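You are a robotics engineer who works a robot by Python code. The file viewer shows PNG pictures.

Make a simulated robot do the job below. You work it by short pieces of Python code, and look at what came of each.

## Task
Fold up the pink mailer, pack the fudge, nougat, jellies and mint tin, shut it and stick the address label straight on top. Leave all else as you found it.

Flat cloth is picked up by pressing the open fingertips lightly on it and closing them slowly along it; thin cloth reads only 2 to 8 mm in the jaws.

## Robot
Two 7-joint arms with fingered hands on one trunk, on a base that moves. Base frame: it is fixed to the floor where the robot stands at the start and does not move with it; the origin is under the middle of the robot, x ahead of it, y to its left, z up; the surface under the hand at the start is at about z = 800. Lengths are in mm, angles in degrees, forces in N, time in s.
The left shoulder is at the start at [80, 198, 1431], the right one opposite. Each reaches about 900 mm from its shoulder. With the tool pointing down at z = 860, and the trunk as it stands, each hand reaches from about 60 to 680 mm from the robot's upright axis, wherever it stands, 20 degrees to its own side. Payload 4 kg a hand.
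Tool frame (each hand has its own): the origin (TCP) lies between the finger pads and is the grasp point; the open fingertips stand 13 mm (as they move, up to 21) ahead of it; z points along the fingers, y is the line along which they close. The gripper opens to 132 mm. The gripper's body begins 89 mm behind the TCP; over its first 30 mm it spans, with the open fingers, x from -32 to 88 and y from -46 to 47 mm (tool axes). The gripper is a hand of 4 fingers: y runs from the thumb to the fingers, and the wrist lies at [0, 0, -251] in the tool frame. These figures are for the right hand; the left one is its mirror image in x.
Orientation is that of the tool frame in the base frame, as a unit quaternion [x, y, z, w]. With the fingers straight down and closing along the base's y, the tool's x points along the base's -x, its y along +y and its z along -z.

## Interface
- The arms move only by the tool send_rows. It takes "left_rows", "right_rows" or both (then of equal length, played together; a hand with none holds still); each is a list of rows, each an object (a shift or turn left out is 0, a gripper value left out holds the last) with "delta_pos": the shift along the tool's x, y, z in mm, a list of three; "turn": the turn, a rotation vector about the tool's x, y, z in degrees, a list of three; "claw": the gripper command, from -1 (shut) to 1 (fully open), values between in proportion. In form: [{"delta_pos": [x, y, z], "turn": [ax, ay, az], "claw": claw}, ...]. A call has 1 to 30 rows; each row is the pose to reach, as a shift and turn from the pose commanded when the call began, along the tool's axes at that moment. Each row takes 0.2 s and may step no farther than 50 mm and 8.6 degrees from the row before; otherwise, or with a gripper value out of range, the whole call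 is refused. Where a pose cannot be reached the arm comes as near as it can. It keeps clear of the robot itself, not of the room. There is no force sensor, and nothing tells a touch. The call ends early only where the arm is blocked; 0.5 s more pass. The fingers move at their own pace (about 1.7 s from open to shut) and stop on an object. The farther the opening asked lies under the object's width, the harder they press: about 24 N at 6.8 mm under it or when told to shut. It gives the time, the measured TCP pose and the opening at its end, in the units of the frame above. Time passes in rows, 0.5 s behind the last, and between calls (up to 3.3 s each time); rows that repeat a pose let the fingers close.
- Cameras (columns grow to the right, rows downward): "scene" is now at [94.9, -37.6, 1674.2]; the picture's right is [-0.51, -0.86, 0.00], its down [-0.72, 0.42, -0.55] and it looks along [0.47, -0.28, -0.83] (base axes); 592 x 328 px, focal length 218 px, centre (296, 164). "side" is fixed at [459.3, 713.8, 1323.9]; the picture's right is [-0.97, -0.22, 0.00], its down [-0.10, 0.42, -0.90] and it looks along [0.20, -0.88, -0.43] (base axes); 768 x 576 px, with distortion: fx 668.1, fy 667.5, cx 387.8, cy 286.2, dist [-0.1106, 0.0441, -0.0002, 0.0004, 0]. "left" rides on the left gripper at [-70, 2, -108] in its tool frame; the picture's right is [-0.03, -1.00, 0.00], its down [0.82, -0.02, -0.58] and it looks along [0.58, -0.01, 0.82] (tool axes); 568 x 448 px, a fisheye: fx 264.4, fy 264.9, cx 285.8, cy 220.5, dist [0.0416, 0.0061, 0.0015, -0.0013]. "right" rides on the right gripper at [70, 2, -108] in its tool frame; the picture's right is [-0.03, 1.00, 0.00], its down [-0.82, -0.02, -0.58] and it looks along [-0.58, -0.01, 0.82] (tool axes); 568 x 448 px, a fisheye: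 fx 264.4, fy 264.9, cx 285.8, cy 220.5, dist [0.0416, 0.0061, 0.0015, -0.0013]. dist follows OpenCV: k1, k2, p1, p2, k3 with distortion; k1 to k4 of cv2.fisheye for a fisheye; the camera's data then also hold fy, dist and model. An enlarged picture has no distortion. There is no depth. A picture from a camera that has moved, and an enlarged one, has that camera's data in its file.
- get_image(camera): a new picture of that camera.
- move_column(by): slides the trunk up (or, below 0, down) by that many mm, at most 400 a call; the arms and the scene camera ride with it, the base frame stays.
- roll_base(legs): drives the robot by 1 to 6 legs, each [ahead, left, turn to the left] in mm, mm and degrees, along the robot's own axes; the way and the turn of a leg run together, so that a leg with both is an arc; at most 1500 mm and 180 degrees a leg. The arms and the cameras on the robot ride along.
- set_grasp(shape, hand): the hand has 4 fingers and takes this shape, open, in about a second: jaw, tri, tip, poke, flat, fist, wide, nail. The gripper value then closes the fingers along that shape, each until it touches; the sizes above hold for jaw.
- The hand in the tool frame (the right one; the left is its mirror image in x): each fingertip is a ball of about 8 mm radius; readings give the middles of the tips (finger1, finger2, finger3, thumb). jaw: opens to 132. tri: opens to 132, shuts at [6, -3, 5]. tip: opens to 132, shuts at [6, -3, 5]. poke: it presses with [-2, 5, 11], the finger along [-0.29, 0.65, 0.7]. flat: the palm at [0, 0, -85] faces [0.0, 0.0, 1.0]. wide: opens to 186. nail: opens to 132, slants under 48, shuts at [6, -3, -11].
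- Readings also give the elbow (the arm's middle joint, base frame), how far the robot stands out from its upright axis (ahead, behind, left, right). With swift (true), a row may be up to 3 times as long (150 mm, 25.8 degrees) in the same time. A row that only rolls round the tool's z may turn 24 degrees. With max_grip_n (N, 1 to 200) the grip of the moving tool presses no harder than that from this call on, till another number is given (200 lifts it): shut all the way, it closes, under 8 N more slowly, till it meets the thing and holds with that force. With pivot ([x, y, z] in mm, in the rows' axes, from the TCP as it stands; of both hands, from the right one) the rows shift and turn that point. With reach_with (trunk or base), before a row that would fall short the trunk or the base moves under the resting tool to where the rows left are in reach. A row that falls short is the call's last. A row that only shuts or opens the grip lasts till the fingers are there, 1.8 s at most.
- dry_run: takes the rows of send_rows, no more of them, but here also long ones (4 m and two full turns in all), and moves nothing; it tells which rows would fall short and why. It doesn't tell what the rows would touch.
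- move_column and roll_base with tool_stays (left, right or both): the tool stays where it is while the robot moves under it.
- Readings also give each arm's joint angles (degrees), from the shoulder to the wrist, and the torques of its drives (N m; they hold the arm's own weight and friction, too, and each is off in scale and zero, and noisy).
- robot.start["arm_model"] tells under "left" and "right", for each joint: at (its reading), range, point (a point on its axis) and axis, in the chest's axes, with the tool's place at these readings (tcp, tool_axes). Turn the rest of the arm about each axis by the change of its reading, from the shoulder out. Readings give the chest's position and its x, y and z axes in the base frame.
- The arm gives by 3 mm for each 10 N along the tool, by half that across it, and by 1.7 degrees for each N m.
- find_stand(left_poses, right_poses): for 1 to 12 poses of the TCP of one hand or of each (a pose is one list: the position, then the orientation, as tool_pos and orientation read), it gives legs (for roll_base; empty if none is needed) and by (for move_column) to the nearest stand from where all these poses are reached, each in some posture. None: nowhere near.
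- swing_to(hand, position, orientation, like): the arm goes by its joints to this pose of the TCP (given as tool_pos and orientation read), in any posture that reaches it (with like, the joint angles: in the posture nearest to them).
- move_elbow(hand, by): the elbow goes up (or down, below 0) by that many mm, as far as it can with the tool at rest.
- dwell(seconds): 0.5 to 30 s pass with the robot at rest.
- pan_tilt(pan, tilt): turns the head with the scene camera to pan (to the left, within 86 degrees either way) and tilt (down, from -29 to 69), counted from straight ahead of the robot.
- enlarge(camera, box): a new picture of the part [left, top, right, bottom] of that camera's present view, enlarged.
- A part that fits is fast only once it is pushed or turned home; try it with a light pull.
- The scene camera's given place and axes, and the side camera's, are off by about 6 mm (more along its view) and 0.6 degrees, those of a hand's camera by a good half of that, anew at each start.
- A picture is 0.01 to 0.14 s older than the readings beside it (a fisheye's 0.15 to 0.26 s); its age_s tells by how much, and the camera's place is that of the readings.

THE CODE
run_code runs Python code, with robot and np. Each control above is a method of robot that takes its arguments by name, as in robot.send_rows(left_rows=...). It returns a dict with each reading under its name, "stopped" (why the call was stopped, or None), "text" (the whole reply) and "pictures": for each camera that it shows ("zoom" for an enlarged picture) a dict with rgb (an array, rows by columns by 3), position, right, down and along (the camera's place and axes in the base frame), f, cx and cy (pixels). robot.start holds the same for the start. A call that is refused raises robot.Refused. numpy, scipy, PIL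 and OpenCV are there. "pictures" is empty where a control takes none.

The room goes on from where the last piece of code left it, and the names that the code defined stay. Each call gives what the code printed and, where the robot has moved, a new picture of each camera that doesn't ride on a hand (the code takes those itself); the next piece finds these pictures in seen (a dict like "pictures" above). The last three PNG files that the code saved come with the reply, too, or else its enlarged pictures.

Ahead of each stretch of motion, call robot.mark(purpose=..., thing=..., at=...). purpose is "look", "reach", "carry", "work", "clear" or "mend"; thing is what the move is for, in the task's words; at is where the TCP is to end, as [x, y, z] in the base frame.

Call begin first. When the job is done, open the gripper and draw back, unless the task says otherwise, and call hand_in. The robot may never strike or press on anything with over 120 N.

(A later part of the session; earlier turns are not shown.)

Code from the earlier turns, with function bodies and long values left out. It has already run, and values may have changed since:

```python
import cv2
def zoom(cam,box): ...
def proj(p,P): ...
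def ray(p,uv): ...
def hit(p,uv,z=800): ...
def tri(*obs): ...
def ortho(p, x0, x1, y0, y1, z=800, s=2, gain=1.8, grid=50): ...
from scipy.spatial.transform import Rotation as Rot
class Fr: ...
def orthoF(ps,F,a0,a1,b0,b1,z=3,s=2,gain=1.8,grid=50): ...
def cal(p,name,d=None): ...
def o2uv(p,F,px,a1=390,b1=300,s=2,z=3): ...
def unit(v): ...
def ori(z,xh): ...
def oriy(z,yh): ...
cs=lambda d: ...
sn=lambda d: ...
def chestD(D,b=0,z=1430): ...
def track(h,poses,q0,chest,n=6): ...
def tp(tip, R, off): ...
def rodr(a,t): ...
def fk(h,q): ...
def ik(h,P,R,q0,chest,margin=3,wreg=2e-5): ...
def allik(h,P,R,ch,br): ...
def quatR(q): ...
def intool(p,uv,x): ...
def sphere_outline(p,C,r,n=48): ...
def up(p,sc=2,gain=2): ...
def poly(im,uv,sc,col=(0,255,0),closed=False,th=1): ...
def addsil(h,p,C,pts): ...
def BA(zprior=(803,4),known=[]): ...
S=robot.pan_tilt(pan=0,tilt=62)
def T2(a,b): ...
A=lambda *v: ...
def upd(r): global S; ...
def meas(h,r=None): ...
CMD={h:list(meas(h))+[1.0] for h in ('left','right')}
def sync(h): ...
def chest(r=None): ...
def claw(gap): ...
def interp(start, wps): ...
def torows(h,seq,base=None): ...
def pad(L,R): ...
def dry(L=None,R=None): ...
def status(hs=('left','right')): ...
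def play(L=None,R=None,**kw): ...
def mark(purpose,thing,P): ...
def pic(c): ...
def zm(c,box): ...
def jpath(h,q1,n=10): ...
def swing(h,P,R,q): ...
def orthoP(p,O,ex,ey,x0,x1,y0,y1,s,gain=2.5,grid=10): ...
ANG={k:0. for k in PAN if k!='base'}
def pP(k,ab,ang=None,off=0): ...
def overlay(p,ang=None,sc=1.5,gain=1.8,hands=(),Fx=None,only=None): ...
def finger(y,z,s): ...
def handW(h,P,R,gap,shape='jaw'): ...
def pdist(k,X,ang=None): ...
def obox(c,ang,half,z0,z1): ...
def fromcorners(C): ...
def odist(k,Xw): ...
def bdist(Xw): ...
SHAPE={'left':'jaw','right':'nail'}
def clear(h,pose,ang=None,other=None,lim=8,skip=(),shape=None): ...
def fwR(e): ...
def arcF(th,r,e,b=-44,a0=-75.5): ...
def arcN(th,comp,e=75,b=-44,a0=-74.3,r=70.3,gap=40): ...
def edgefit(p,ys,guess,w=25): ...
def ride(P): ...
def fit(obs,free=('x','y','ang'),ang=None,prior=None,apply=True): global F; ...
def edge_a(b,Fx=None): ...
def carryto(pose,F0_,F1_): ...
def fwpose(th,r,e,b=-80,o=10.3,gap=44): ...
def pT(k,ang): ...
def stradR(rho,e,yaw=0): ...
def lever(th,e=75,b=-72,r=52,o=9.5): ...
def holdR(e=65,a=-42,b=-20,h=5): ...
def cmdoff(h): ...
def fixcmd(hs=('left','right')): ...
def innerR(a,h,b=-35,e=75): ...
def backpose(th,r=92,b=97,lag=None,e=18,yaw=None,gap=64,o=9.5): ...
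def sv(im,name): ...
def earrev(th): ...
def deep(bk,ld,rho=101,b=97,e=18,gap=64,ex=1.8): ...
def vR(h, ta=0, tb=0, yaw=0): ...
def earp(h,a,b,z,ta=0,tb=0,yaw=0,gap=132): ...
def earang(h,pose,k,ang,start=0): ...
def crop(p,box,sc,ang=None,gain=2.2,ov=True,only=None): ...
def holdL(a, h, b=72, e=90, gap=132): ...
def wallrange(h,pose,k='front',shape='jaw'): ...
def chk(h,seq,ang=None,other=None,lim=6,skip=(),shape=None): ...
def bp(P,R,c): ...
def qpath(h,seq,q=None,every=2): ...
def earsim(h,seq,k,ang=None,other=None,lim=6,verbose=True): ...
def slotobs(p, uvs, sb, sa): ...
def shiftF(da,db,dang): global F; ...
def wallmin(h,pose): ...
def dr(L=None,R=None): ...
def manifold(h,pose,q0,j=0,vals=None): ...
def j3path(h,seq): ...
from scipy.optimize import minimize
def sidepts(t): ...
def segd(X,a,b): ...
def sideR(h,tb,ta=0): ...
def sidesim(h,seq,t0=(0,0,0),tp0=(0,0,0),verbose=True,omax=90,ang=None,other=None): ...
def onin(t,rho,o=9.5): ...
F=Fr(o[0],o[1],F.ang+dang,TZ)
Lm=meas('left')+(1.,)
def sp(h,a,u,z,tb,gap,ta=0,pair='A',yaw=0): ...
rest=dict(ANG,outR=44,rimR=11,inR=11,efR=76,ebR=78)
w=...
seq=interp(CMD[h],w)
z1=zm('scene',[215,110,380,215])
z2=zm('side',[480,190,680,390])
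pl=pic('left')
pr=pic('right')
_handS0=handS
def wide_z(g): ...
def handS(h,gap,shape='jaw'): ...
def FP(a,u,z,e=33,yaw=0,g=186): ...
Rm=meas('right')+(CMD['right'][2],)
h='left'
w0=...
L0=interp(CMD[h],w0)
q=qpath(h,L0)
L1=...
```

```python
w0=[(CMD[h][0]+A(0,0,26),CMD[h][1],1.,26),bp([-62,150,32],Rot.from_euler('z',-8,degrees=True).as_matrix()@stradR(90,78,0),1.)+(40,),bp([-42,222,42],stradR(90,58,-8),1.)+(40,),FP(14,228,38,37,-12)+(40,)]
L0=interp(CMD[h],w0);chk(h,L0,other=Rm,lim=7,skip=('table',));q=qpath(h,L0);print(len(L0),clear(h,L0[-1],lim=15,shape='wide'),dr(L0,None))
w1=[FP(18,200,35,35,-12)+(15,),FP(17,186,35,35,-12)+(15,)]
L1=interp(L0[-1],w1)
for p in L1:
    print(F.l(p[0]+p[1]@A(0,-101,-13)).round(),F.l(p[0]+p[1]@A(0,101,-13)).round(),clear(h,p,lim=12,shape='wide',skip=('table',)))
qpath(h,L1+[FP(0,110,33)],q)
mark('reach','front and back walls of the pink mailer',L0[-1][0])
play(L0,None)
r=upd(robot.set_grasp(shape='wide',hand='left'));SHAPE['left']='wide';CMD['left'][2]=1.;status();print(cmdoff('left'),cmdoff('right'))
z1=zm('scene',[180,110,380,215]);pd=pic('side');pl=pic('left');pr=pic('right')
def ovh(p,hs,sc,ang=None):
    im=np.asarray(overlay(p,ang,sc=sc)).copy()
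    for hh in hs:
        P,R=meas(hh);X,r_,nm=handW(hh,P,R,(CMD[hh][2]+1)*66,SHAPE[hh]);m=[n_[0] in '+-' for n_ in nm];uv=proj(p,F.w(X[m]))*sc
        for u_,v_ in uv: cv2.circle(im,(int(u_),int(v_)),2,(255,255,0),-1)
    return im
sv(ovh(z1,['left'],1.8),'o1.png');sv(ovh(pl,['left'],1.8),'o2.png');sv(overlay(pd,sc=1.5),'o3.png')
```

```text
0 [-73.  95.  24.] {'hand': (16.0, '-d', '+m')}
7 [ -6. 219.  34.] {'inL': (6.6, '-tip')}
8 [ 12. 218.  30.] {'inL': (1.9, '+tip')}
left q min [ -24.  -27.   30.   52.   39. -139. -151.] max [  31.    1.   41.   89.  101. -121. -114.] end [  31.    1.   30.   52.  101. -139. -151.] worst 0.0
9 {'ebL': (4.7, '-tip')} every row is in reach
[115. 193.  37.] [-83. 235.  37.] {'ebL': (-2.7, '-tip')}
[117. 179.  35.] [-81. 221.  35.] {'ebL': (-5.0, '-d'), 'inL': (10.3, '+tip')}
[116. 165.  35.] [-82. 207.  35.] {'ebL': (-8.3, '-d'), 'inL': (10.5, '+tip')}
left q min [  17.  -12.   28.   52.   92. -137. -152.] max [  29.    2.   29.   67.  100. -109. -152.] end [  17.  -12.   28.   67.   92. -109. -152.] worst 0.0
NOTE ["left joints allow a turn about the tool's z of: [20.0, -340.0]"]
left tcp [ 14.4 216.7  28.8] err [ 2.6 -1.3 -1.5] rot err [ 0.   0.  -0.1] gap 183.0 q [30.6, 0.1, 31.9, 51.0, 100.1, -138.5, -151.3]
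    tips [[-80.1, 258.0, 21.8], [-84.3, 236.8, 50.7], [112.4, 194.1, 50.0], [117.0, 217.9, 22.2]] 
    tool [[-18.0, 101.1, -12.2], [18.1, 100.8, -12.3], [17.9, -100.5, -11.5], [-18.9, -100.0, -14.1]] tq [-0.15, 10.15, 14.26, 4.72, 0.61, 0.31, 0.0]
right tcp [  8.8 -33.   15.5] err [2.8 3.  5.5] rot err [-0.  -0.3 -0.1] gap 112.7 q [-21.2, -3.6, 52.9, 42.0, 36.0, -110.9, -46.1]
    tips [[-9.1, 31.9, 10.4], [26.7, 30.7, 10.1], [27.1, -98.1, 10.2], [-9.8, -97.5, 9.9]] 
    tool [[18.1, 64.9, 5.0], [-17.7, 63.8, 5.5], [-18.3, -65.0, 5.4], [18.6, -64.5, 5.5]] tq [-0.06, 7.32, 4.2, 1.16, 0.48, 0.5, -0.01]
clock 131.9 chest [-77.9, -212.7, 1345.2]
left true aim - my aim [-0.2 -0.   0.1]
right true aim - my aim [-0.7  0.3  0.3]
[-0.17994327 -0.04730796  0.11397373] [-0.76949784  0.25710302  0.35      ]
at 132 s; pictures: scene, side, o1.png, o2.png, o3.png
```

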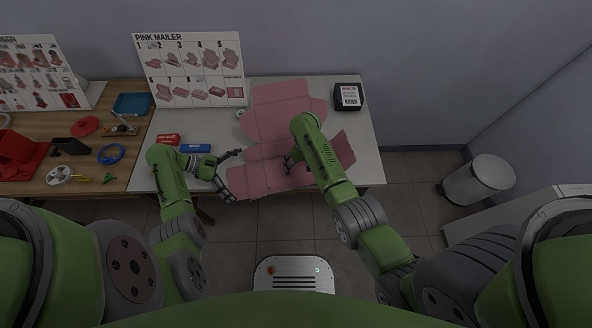

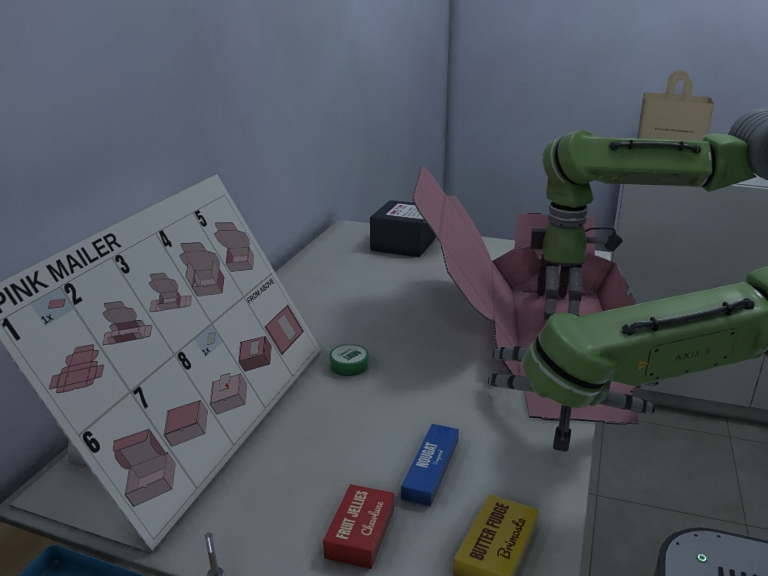

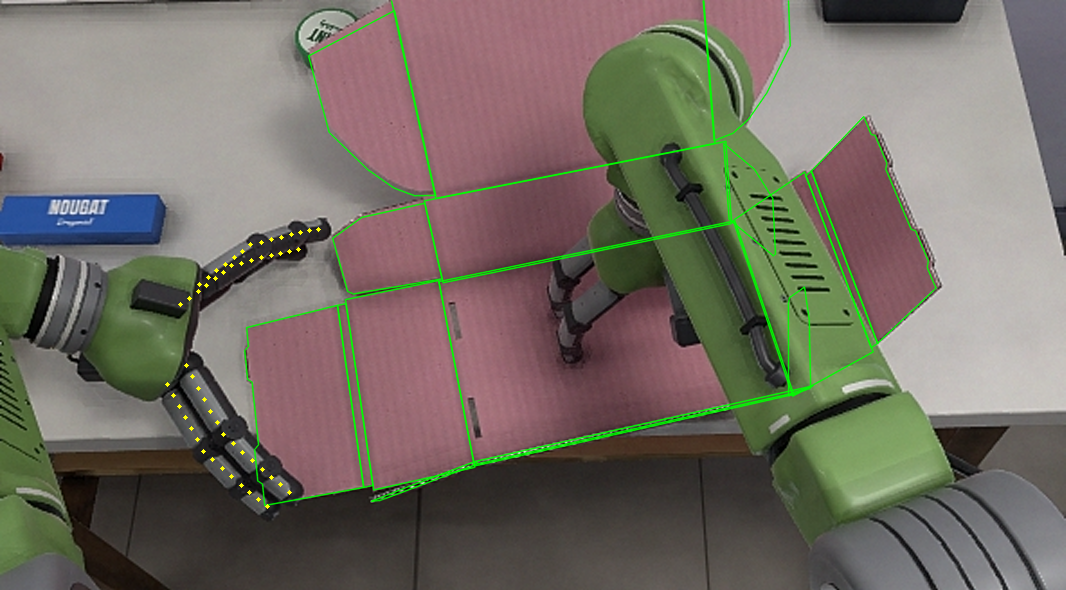

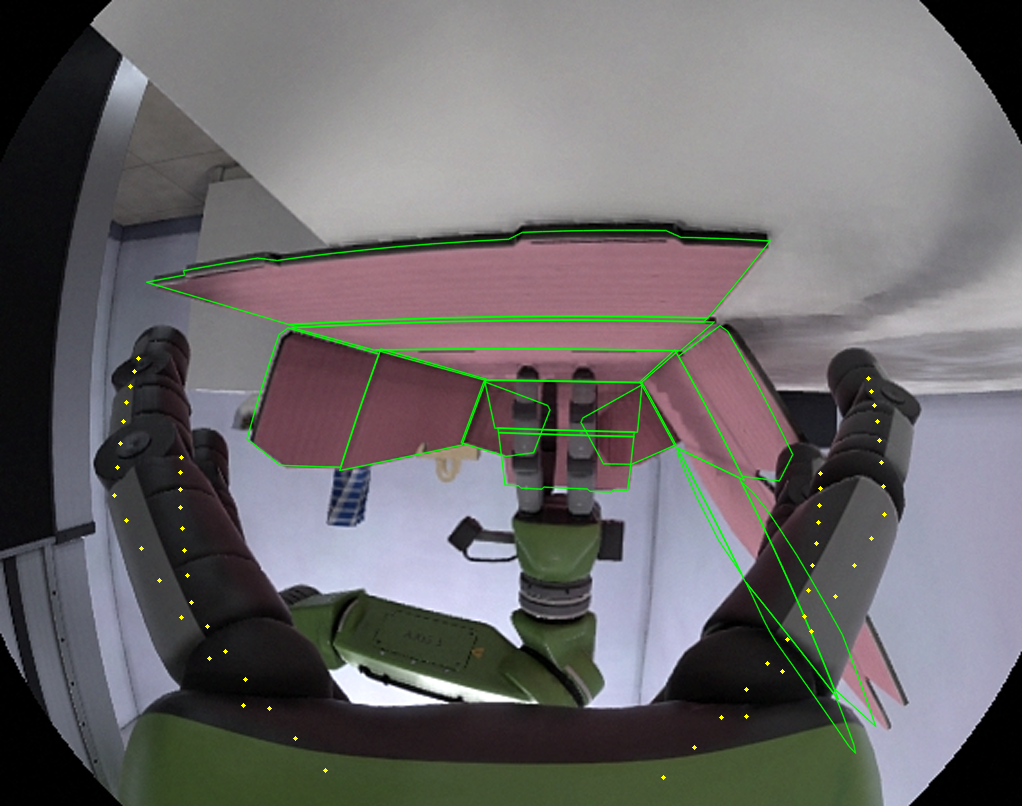

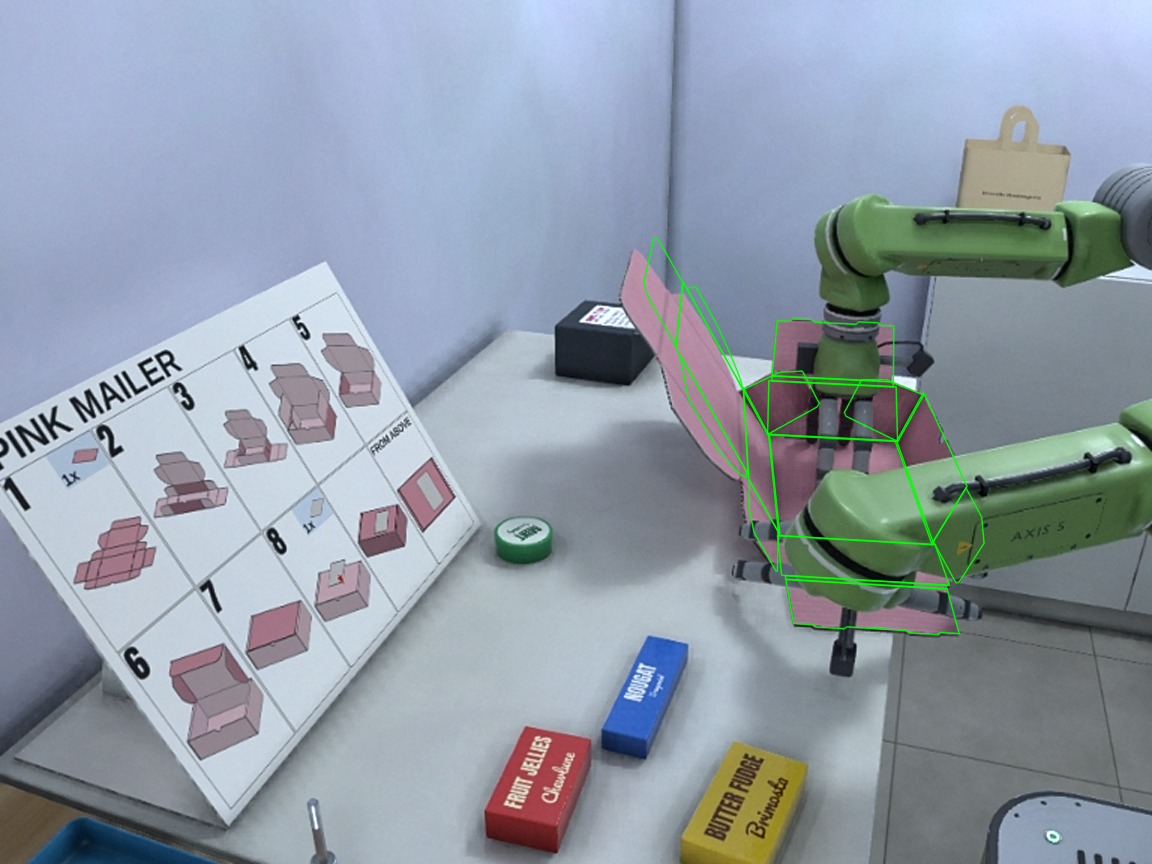

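```python
k=1.8
obs=[(pd,A(636,251)/1.5,'tuck',(362,-83),1.5),(pl,A(800,447)/k,'ebL',(129.5,186.7)),(pl,A(905,704)/k,'flL',(269,168.5),1.5),(z1,A(308,51)/k,'flL',(269,168.5))]
ANG['back']=56
sv(np.hstack([overlay(pl,sc=1.4),crop(pd,[400,140,660,420],627/280)[:627]]),'o1.png')
KW={'front':2.7,'back':2.7,'efL':.8,'ebL':.8,'efR':.8,'ebR':.8}
def wallsim(h,seq,shape,ang0,pairs=(('front','efL'),('back','ebL')),skip=('table',),start=None):
    a=dict(ang0);rest={k_:a[k_] for p_ in pairs for k_ in p_};prev=start
    for i,p in enumerate(seq):
        for pp in ([p] if prev is None else interp(prev,[tuple(p[:3])+(3,2)])):
            X,r_,nm=handW(h,pp[0],pp[1],(pp[2]+1)*66,shape);who={}
            for wk,ek in pairs:
                def con(t):
                    aa=dict(a,**{wk:t[0],ek:t[1]});return np.r_[pdist(wk,X,aa)-r_,pdist(ek,X,aa)-r_]
                t=A(a[wk],a[ek]);c0=con(t)
                if c0.min()>-0.05 : continue
                act=c0<8;t0=t.copy()
                en=lambda t:(sum(KW[k_]*(.5*(t[j]-rest[k_])**2+18*np.hypot(t[j]-t0[j],.3)) for j,k_ in enumerate((wk,ek))))/100
                o=minimize(en,t,method='SLSQP',bounds=[(t[0]-6,min(t[0]+8,91.2)),(t[1]-6,t[1]+12)],constraints=[{'type':'ineq','fun':lambda t:con(t)[act]}])
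                a[wk],a[ek]=o.x;c=con(o.x);j=c.argmin();who[wk]=(nm[j%len(X)],X[j%len(X)].round().tolist(),round(c.min(),1))
        prev=p
        tips=[F.l(p[0]+p[1]@A(18,sy*((p[2]+1)*46.5+8),wide_z((p[2]+1)*93))).round().tolist() for sy in (-1,1)]
        print(i,tips,{k_:round(float(a[k_])) for k_ in rest},who,clear(h,p,a,lim=4,shape=shape,skip=tuple(rest)+skip))
    return a
ANG.update(ebL=-6)
w=[FP(30,226,30,39,-14)+(15,),FP(30,208,29,39,-15)+(20,),FP(14,196,29,39,-15)+(20,),FP(-6,190,29,39,-15)+(20,),FP(-20,188,29,39,-13)+(20,),FP(-19,170,29,38,-5)+(20,),FP(-10,148,30,37,-1)+(20,),FP(-2,126,31,36,0)+(12,),FP(0,110,32,35,0)+(8,)]
L=interp(CMD['left'],w);a_=wallsim('left',L,'wide',ANG,start=CMD['left'])
```

```text
0 [[118.0, 193.0, 48.0], [-79.0, 239.0, 48.0]] {'front': 70, 'efL': -8, 'back': 56, 'ebL': -6} {} {}
1 [[125.0, 191.0, 44.0], [-71.0, 239.0, 44.0]] {'front': 70, 'efL': -8, 'back': 56, 'ebL': -6} {} {}
2 [[125.0, 171.0, 43.0], [-70.0, 223.0, 43.0]] {'front': 70, 'efL': -8, 'back': 56, 'ebL': -4} {'back': ('-d', [122.0, 177.0, 47.0], np.float64(-0.0))} {}
3 [[109.0, 159.0, 43.0], [-86.0, 211.0, 43.0]] {'front': 70, 'efL': -8, 'back': 57, 'ebL': 18} {'back': ('-m', [98.0, 183.0, 60.0], np.float64(0.0))} {}
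4 [[99.0, 156.0, 43.0], [-96.0, 208.0, 43.0]] {'front': 70, 'efL': -8, 'back': 58, 'ebL': 27} {'back': ('-m', [88.0, 180.0, 60.0], np.float64(0.0))} {}
5 [[89.0, 153.0, 43.0], [-106.0, 205.0, 43.0]] {'front': 70, 'efL': -8, 'back': 59, 'ebL': 34} {'back': ('-m', [78.0, 177.0, 60.0], np.float64(0.0))} {}
6 [[76.0, 154.0, 43.0], [-121.0, 200.0, 43.0]] {'front': 70, 'efL': -8, 'back': 59, 'ebL': 41} {'back': ('-tip', [76.0, 154.0, 43.0], np.float64(0.0))} {}
7 [[81.0, 150.0, 43.0], [-121.0, 168.0, 43.0]] {'front': 71, 'efL': -4, 'back': 60, 'ebL': 43} {'front': ('+d', [-108.0, 182.0, 55.0], np.float64(-0.0)), 'back': ('-m', [66.0, 173.0, 60.0], np.float64(0.0))} {}
8 [[86.0, 143.0, 44.0], [-116.0, 153.0, 44.0]] {'front': 68, 'efL': 13, 'back': 60, 'ebL': 45} {'front': ('+m', [-94.0, 179.0, 64.0], np.float64(0.0)), 'back': ('-m', [66.0, 171.0, 64.0], np.float64(0.0))} {}
9 [[91.0, 135.0, 44.0], [-111.0, 139.0, 44.0]] {'front': 71, 'efL': 23, 'back': 61, 'ebL': 48} {'front': ('+m', [-85.0, 171.0, 69.0], np.float64(0.0)), 'back': ('-m', [75.0, 157.0, 61.0], np.float64(0.0))} {}
10 [[95.0, 125.0, 45.0], [-107.0, 127.0, 45.0]] {'front': 74, 'efL': 30, 'back': 71, 'ebL': 46} {'front': ('+m', [-81.0, 160.0, 69.0], np.float64(0.0)), 'back': ('-m', [79.0, 147.0, 61.0], np.float64(0.0))} {}
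11 [[99.0, 115.0, 46.0], [-103.0, 115.0, 46.0]] {'front': 80, 'efL': 37, 'back': 78, 'ebL': 45} {'front': ('+p', [-66.0, 158.0, 77.0], np.float64(0.0)), 'back': ('-m', [83.0, 137.0, 61.0], np.float64(0.0))} {}
12 [[100.0, 110.0, 46.0], [-102.0, 110.0, 46.0]] {'front': 83, 'efL': 37, 'back': 82, 'ebL': 45} {'front': ('+m', [-77.0, 143.0, 70.0], np.float64(0.0)), 'back': ('-m', [83.0, 132.0, 62.0], np.float64(0.0))} {}
13 [[100.0, 105.0, 46.0], [-102.0, 105.0, 46.0]] {'front': 87, 'efL': 37, 'back': 87, 'ebL': 40} {'front': ('+m', [-76.0, 138.0, 70.0], np.float64(0.0)), 'back': ('-m', [84.0, 127.0, 62.0], np.float64(0.0))} {}
14 [[101.0, 100.0, 47.0], [-101.0, 100.0, 47.0]] {'front': 91, 'efL': 37, 'back': 90, 'ebL': 38} {'front': ('+m', [-76.0, 133.0, 70.0], np.float64(0.0)), 'back': ('-m', [80.0, 127.0, 66.0], np.float64(-0.0))} {'flL': (3.8, '-m')}
at 132 s; pictures: o1.png
```

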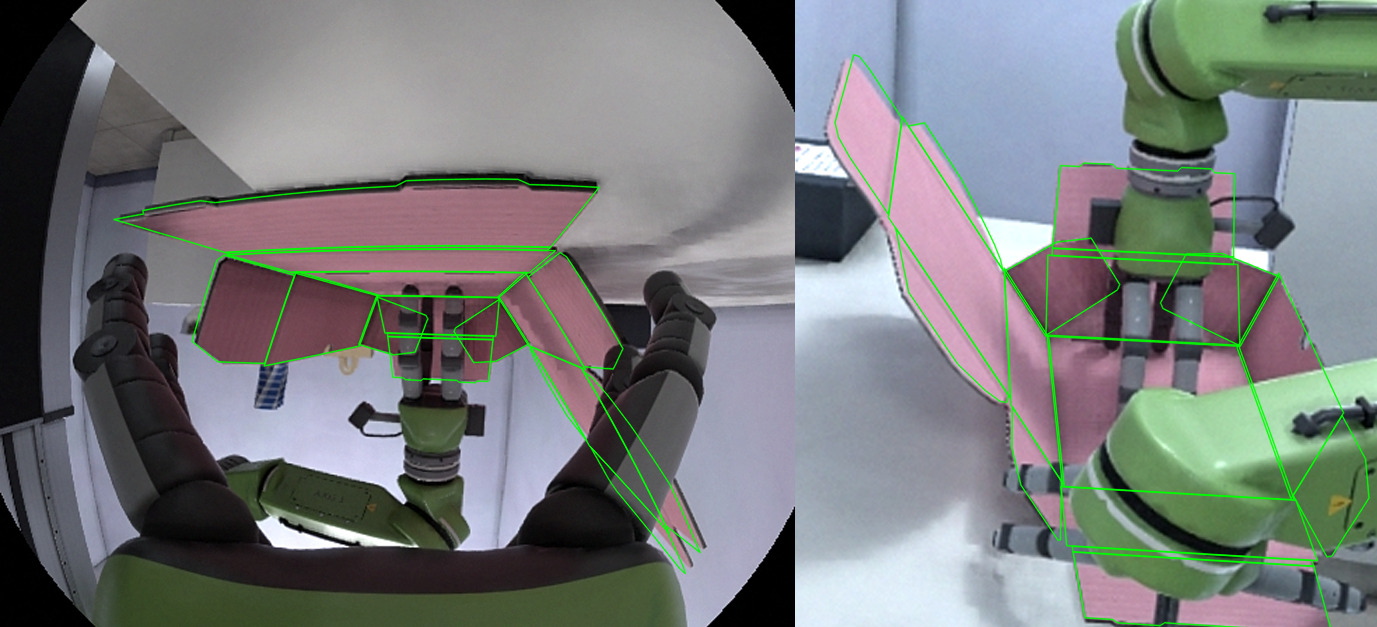

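```python
ANG['back']=54.5
w=[FP(34,227,30,39,-14)+(22,),FP(34,207,29,39,-15)+(20,),FP(14,196,29,39,-15)+(24,),FP(-20,188,29,39,-14)+(20,),FP(-19,170,29,37,-5)+(20,),FP(-10,148,29,36,-1)+(20,),FP(-1,128,30,35,0)+(12,),FP(0,119,31,35,0)+(9,)]
L=interp(CMD['left'],w);a_=wallsim('left',L,'wide',ANG,start=CMD['left'],skip=());print(dr(L,None))
mark('work','front and back walls of the pink mailer',L[-1][0])
play(L,None);status()
ANG.update({k_:a_[k_] for k_ in ('front','back','efL','ebL')})
z1=zm('scene',[200,110,380,215]);pd=pic('side');pl=pic('left');pr=pic('right')
sv(overlay(z1,sc=1.8),'o1.png');sv(np.hstack([overlay(pl,sc=1.3),overlay(pr,sc=1.3)]),'o2.png');sv(crop(pd,[420,130,680,420],3.2),'o3.png')
```

```text
0 [[129.0, 192.0, 44.0], [-67.0, 240.0, 44.0]] {'front': 70, 'efL': -8, 'back': 54, 'ebL': -6} {} {}
1 [[129.0, 170.0, 43.0], [-66.0, 222.0, 43.0]] {'front': 70, 'efL': -8, 'back': 54, 'ebL': -6} {} {}
2 [[109.0, 159.0, 43.0], [-86.0, 211.0, 43.0]] {'front': 70, 'efL': -8, 'back': 56, 'ebL': 20} {'back': ('-m', [98.0, 183.0, 60.0], np.float64(0.0))} {}
3 [[92.0, 156.0, 43.0], [-104.0, 206.0, 43.0]] {'front': 70, 'efL': -8, 'back': 57, 'ebL': 32} {'back': ('-m', [81.0, 180.0, 60.0], np.float64(0.0))} {}
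4 [[75.0, 153.0, 43.0], [-121.0, 201.0, 43.0]] {'front': 70, 'efL': -8, 'back': 58, 'ebL': 44} {'back': ('-tip', [75.0, 153.0, 43.0], np.float64(0.0))} {}
5 [[78.0, 151.0, 43.0], [-121.0, 185.0, 43.0]] {'front': 70, 'efL': -8, 'back': 58, 'ebL': 44} {} {}
6 [[81.0, 150.0, 43.0], [-121.0, 168.0, 43.0]] {'front': 71, 'efL': -4, 'back': 58, 'ebL': 44} {'front': ('+d', [-108.0, 183.0, 55.0], np.float64(-0.0))} {}
7 [[86.0, 143.0, 43.0], [-116.0, 154.0, 43.0]] {'front': 68, 'efL': 14, 'back': 58, 'ebL': 45} {'front': ('+m', [-94.0, 180.0, 64.0], np.float64(-0.0)), 'back': ('-m', [71.0, 165.0, 59.0], np.float64(0.0))} {}
8 [[91.0, 136.0, 44.0], [-111.0, 139.0, 44.0]] {'front': 70, 'efL': 23, 'back': 60, 'ebL': 47} {'front': ('+m', [-85.0, 172.0, 68.0], np.float64(0.0)), 'back': ('-m', [75.0, 158.0, 59.0], np.float64(-0.0))} {}
9 [[95.0, 127.0, 44.0], [-107.0, 128.0, 44.0]] {'front': 73, 'efL': 31, 'back': 68, 'ebL': 46} {'front': ('+m', [-76.0, 167.0, 72.0], np.float64(0.0)), 'back': ('-m', [79.0, 149.0, 60.0], np.float64(0.0))} {}
10 [[100.0, 118.0, 45.0], [-102.0, 118.0, 45.0]] {'front': 76, 'efL': 41, 'back': 74, 'ebL': 46} {'front': ('+p', [-65.0, 161.0, 75.0], np.float64(0.0)), 'back': ('-d', [96.0, 123.0, 49.0], np.float64(-0.0))} {}
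11 [[100.0, 113.0, 45.0], [-101.0, 113.0, 45.0]] {'front': 78, 'efL': 45, 'back': 78, 'ebL': 46} {'front': ('+p', [-65.0, 157.0, 76.0], np.float64(0.0)), 'back': ('-m', [84.0, 135.0, 61.0], np.float64(-0.0))} {}
12 [[101.0, 109.0, 46.0], [-101.0, 109.0, 46.0]] {'front': 83, 'efL': 41, 'back': 82, 'ebL': 45} {'front': ('+m', [-85.0, 131.0, 61.0], np.float64(-0.0)), 'back': ('-m', [85.0, 131.0, 61.0], np.float64(0.0))} {}
every row is in reach
NOTE ["left joints allow a turn about the tool's z of: [20.0, -350.0]"]
left tcp [ -0.  109.4  24.3] err [-0.   1.   0.7] rot err [-0.1  0.3 -0.1] gap 184.0 q [17.8, -13.5, 31.1, 66.6, 90.3, -110.0, -151.5]
    tips [[-101.2, 129.9, 17.1], [-104.2, 110.7, 47.6], [105.6, 111.5, 47.3], [99.9, 131.7, 16.3]] 
    tool [[-18.0, 101.1, -12.2], [18.0, 104.3, -13.9], [18.1, -105.5, -15.3], [-18.9, -100.0, -14.1]] tq [-2.2, 6.06, 12.61, 5.27, 0.73, 0.38, -0.04]
right tcp [  9.1 -33.   15.8] err [3.1 3.  5.8] rot err [ 0.1 -0.2  0. ] gap 111.9 q [-21.1, -2.5, 50.0, 44.6, 36.8, -112.2, -45.7]
    tips [[-8.6, 30.9, 10.9], [26.8, 30.9, 10.5], [27.8, -96.9, 10.7], [-9.5, -97.5, 10.1]] 
    tool [[17.7, 63.9, 4.9], [-17.7, 63.8, 5.5], [-18.7, -64.0, 5.1], [18.6, -64.5, 5.5]] tq [-0.21, 6.46, 3.89, 1.1, 0.5, 0.38, 0.0]
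clock 135.0 chest [-79.0, -213.7, 1345.8]
at 135 s; pictures: scene, side, o1.png, o2.png, o3.png
```

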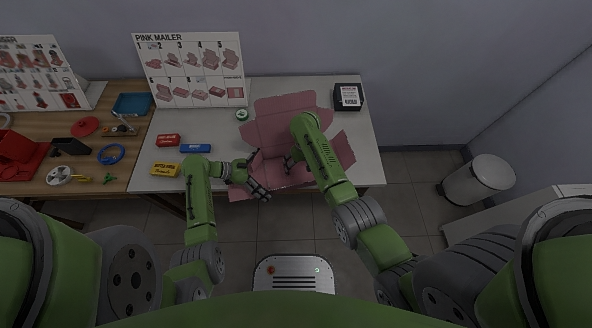

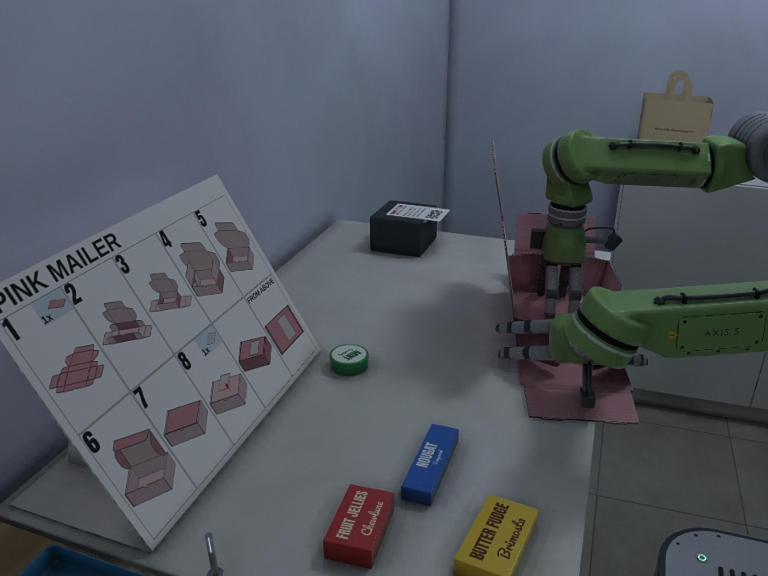

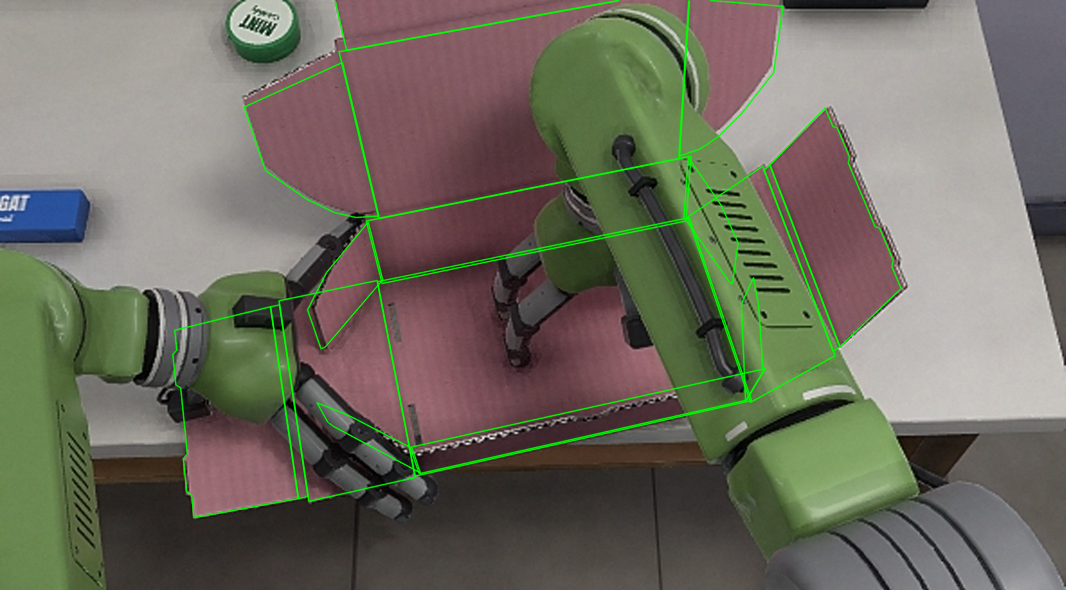

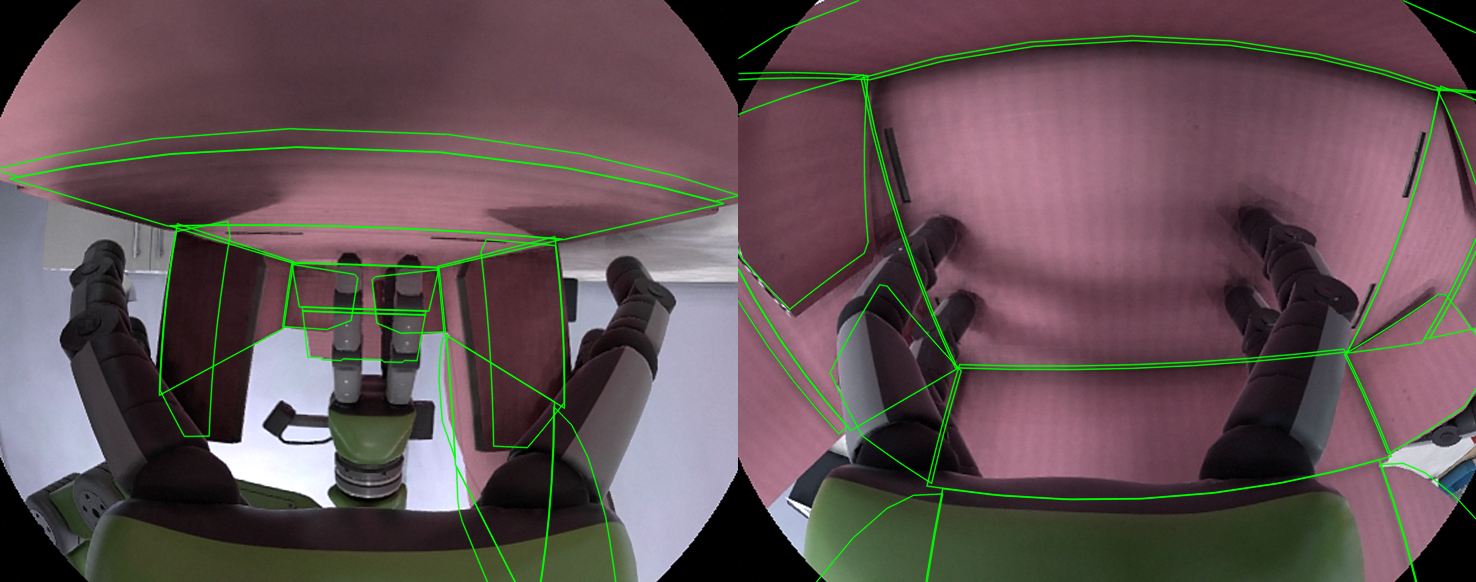

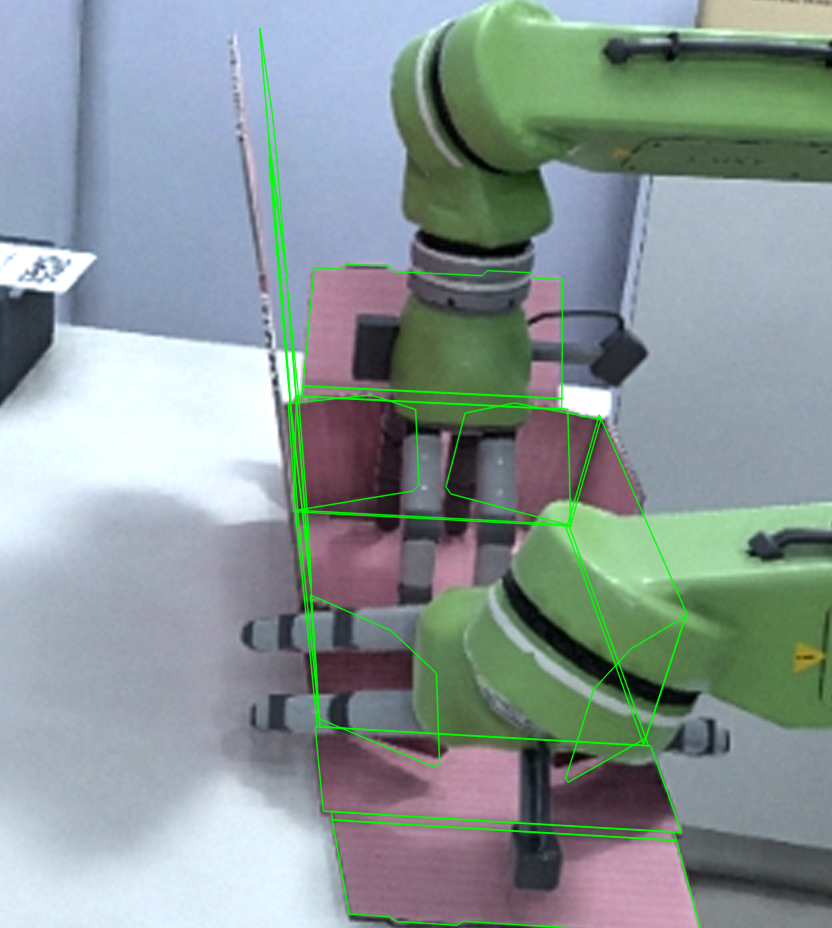

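```python
ANG.update(front=81,back=80,efL=53,ebL=53,efR=82,ebR=81)
def FPt(a,u,z,e,g): # TCP fixed as for the open hand
    p=FP(a,u,z,e,0);return (p[0],p[1],g/93-1)
seq=[FPt(0,116,31,35,g) for g in (186,182,178,174,170,166,162)]
a_=wallsim('left',seq,'wide',ANG,start=CMD['left'],skip=())
print([S['left_fingertips']])
h='right'
up_=dict(ANG,front=90,back=90,efR=88,ebR=88)
w=[sp(h,4,-28,105,0,112)+(45,),sp(h,0,20,168,0,110)+(48,),sp(h,-6,130,178,14,100)+(48,),sp(h,-8,222,150,34,80)+(48,),sp(h,-8,226,108,44,66)+(42,)]
R0=interp(CMD[h],w);chk(h,R0,up_,lim=7);q=qpath(h,R0)
key=[(-8,200,100,46,66),(-8,170,111,46,66),(-8,135,117,46,66),(-8,105,116,46,66),(-8,86,110,45,62),(-8,75,100,41,60),(-8,69,87,34,60),(-8,67,70,26,54),(-8,72,52,16,46),(-8,83,38,8,32),(-8,96,30,2,18),(-8,102,28,0,10)]
R1=interp(R0[-1],[sp(h,*k_)+(20,) for k_ in key])
res,pl_=sidesim(h,[R0[-1]]+R1,t0=(44,11,11),tp0=(64,16,16),ang=up_,omax=90.5);qpath(h,R1,q)
```

```text
0 [[101.0, 106.0, 46.0], [-101.0, 106.0, 46.0]] {'front': 84, 'efL': 53, 'back': 84, 'ebL': 53} {'front': ('+d', [-89.0, 122.0, 57.0], np.float64(0.0)), 'back': ('-d', [89.0, 122.0, 57.0], np.float64(0.0))} {}
1 [[99.0, 104.0, 45.0], [-99.0, 104.0, 45.0]] {'front': 86, 'efL': 53, 'back': 86, 'ebL': 53} {'front': ('+d', [-88.0, 121.0, 56.0], np.float64(0.0)), 'back': ('-d', [88.0, 121.0, 56.0], np.float64(0.0))} {}
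2 [[97.0, 103.0, 44.0], [-97.0, 103.0, 44.0]] {'front': 89, 'efL': 53, 'back': 89, 'ebL': 53} {'front': ('+m', [-82.0, 125.0, 60.0], np.float64(-0.0)), 'back': ('-m', [82.0, 125.0, 60.0], np.float64(0.0))} {}
3 [[95.0, 102.0, 43.0], [-95.0, 102.0, 43.0]] {'front': 91, 'efL': 64, 'back': 91, 'ebL': 64} {'front': ('+m', [-81.0, 124.0, 59.0], np.float64(-0.0)), 'back': ('-m', [81.0, 124.0, 59.0], np.float64(0.0))} {}
4 [[93.0, 100.0, 42.0], [-93.0, 100.0, 42.0]] {'front': 91, 'efL': 64, 'back': 91, 'ebL': 64} {'front': ('+m', [-80.0, 124.0, 58.0], np.float64(-1.5)), 'back': ('-m', [80.0, 124.0, 58.0], np.float64(-1.5))} {}
5 [[91.0, 99.0, 41.0], [-91.0, 99.0, 41.0]] {'front': 91, 'efL': 64, 'back': 91, 'ebL': 64} {'front': ('+d', [-82.0, 116.0, 53.0], np.float64(-3.0)), 'back': ('-d', [82.0, 116.0, 53.0], np.float64(-3.0))} {'table': (3.6, '-tip')}
6 [[89.0, 98.0, 40.0], [-89.0, 98.0, 40.0]] {'front': 91, 'efL': 64, 'back': 91, 'ebL': 64} {'front': ('+d', [-81.0, 116.0, 53.0], np.float64(-4.6)), 'back': ('-d', [81.0, 116.0, 53.0], np.float64(-4.6))} {'table': (2.9, '+tip')}
[[[-18.0, 101.1, -12.2], [18.0, 104.3, -13.9], [18.1, -105.5, -15.3], [-18.9, -100.0, -14.1]]]
right q min [ -21.  -11.   29.   18.   40. -144.  -75.] max [  25.   32.   80.   45.   86. -118.  -33.] end [  25.   32.   29.   18.   86. -136.  -75.] worst 0.0
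0 [44. 11. 11.] world 65.0 [] {} table 43.0 B [  -8. -285.   51.]
1 [44. 11. 11.] world 65.0 [] {} table 38.0 B [  -8. -271.   46.]
2 [45. 11. 11.] world 68.0 [(np.str_('+tip'), 'in', 51, -0.0)] {} table 33.0 B [  -8. -257.   41.]
3 [50. 14. 14.] world 78.0 [(np.str_('+tip'), 'in', 47, 0.0)] {} table 38.5 B [  -8. -242.   47.]
4 [56. 17. 16.] world 89.0 [(np.str_('+tip'), 'in', 45, 0.0)] {} table 44.0 B [  -8. -227.   52.]
5 [63. 20. 19.] world 101.0 [(np.str_('+tip'), 'in', 42, -0.0)] {} table 47.0 B [  -8. -209.   55.]
6 [69. 23. 22.] world 114.0 [(np.str_('+tip'), 'in', 43, 0.0)] {} table 50.0 B [  -8. -192.   58.]
7 [74. 27. 25.] world 125.0 [(np.str_('+tip'), 'in', 43, 0.0)] {} table 49.5 B [  -8. -177.   58.]
8 [77. 31. 28.] world 136.0 [(np.str_('+tip'), 'in', 47, 0.0)] {} table 49.0 B [  -8. -162.   57.]
9 [79. 34. 31.] world 145.0 [(np.str_('+tip'), 'in', 48, 0.0)] {} table 47.9 B [  -8. -152.   56.]
10 [80. 37. 35.] world 152.0 [(np.str_('+tip'), 'in', 52, -0.0)] {} table 46.8 B [  -8. -141.   55.]
11 [84. 42. 39.] world 165.0 [(np.str_('+tip'), 'in', 51, 0.0), (np.str_('-tip'), 'out', 51, -0.0)] {} table 42.1 B [  -8. -132.   50.]
12 [84. 49. 46.] world 180.0 [(np.str_('+tip'), 'in', 53, 0.0), (np.str_('-tip'), 'out', 45, 0.0)] {} table 36.5 B [  -8. -132.   45.]
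13 [86. 61. 51.] world 198.0 [(np.str_('+tip'), 'in', 50, -0.0), (np.str_('-tip'), 'out', 40, 0.0)] {'efR': (3.6, '-tip'), 'ebR': (3.1, '-tip')} table 31.3 B [  -8. -130.   39.]
14 [85. 66. 57.] world 207.0 [(np.str_('+tip'), 'in', 52, -0.0), (np.str_('-tip'), 'out', 38, -0.0)] {'efR': (4.7, '-tip'), 'ebR': (4.1, '-tip')} table 29.2 B [  -8. -131.   37.]
15 [83. 70. 62.] world 216.0 [(np.str_('+tip'), 'in', 54, 0.0), (np.str_('-tip'), 'out', 36, 0.0)] {'ebR': (4.8, '-tip')} table 26.9 B [  -8. -132.   35.]
16 [84. 79. 73.] world 236.0 [(np.str_('+tip'), 'in', 51, -0.0), (np.str_('-tip'), 'out', 32, 0.0)] {'efR': (4.3, '-tip'), 'ebR': (3.7, '-tip')} table 23.3 B [  -8. -131.   31.]
17 [85. 86. 84.] world 255.0 [(np.str_('+tip'), 'in', 49, 0.0), (np.str_('-tip'), 'out', 30, -0.0)] {'efR': (3.7, '-tip'), 'ebR': (3.1, '-tip')} table 20.8 B [  -8. -130.   29.]
18 [89. 90. 90.] world 268.0 [(np.str_('+tip'), 'in', 46, 0.0), (np.str_('-tip'), 'out', 28, 0.0)] {'efR': (1.7, '-tip'), 'ebR': (1.2, '-tip')} table 20.0 B [  -8. -128.   28.]
right q min [ -11.   -8.   31.   18.   40. -137.  -75.] max [  24.   30.   57.   50.   92. -118.  -53.] end [ -11.   -8.   54.   50.   40. -118.  -53.] worst 0.0
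at 135 s; pictures: none, as the robot has not moved
```

```python
Lq=interp(CMD['left'],[FPt(0,116,34,35,168)+(10,3)])
w=[tuple(CMD[h])+(40,3),sp(h,4,-28,105,0,112)+(45,),sp(h,0,20,168,0,110)+(48,),sp(h,-8,130,175,16,100)+(48,),sp(h,-12,220,146,36,78)+(48,),sp(h,-12,224,106,45,66)+(42,)]
R0=interp(CMD[h],w);chk(h,R0,up_,lim=6,skip=('base','table'));print(dr(Lq,R0))
mark('reach','right side wall of the pink mailer',R0[-1][0])
play(Lq,R0);status()
ANG.update(front=90,back=90,efR=87,ebR=87,efL=60,ebL=60)
z1=zm('scene',[200,110,380,215]);z2=zm('side',[470,190,680,390]);pl=pic('left');pr=pic('right')
sv(overlay(z1,sc=1.8),'o1.png');sv(np.hstack([overlay(pl,sc=1.3),overlay(pr,sc=1.3)]),'o2.png');sv(overlay(z2,sc=1.4),'o3.png')
```

```text
every row is in reach
NOTE ["left joints allow a turn about the tool's z of: [20.0, -350.0]", "right joints allow a turn about the tool's z of: [250.0, -110.0]"]
left tcp [ -0.3 106.7  26.5] err [-0.3  1.2 -0.1] rot err [ 0.2  0.4 -0.2] gap 166.7 q [17.3, -14.6, 32.6, 66.8, 90.1, -110.0, -150.8]
    tips [[-92.9, 122.4, 16.1], [-92.3, 102.2, 46.0], [92.0, 101.6, 44.3], [91.5, 122.8, 14.0]] 
    tool [[-17.9, 92.5, -6.2], [18.2, 92.1, -6.9], [17.8, -92.2, -6.8], [-19.2, -91.9, -6.6]] tq [-0.13, 6.81, 13.12, 5.03, 0.72, 0.25, -0.03]
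right tcp [  -9.9 -255.6   79.5] err [ 2.1  0.9 -1. ] rot err [-0.   0.3  0.3] gap 65.8 q [25.0, 30.9, 30.5, 17.0, 86.6, -136.5, -75.5]
    tips [[-28.1, -223.2, 105.4], [8.3, -223.0, 104.8], [7.7, -280.8, 46.5], [-29.4, -280.7, 45.9]] 
    tool [[18.2, 41.2, 4.7], [-18.2, 40.9, 5.0], [-17.7, -41.2, 5.4], [19.4, -41.5, 6.1]] tq [0.26, 20.16, 9.3, 3.89, 0.91, 0.08, 0.06]
clock 139.6 chest [-74.9, -215.1, 1345.6]
at 140 s; pictures: scene, side, o1.png, o2.png, o3.png
```

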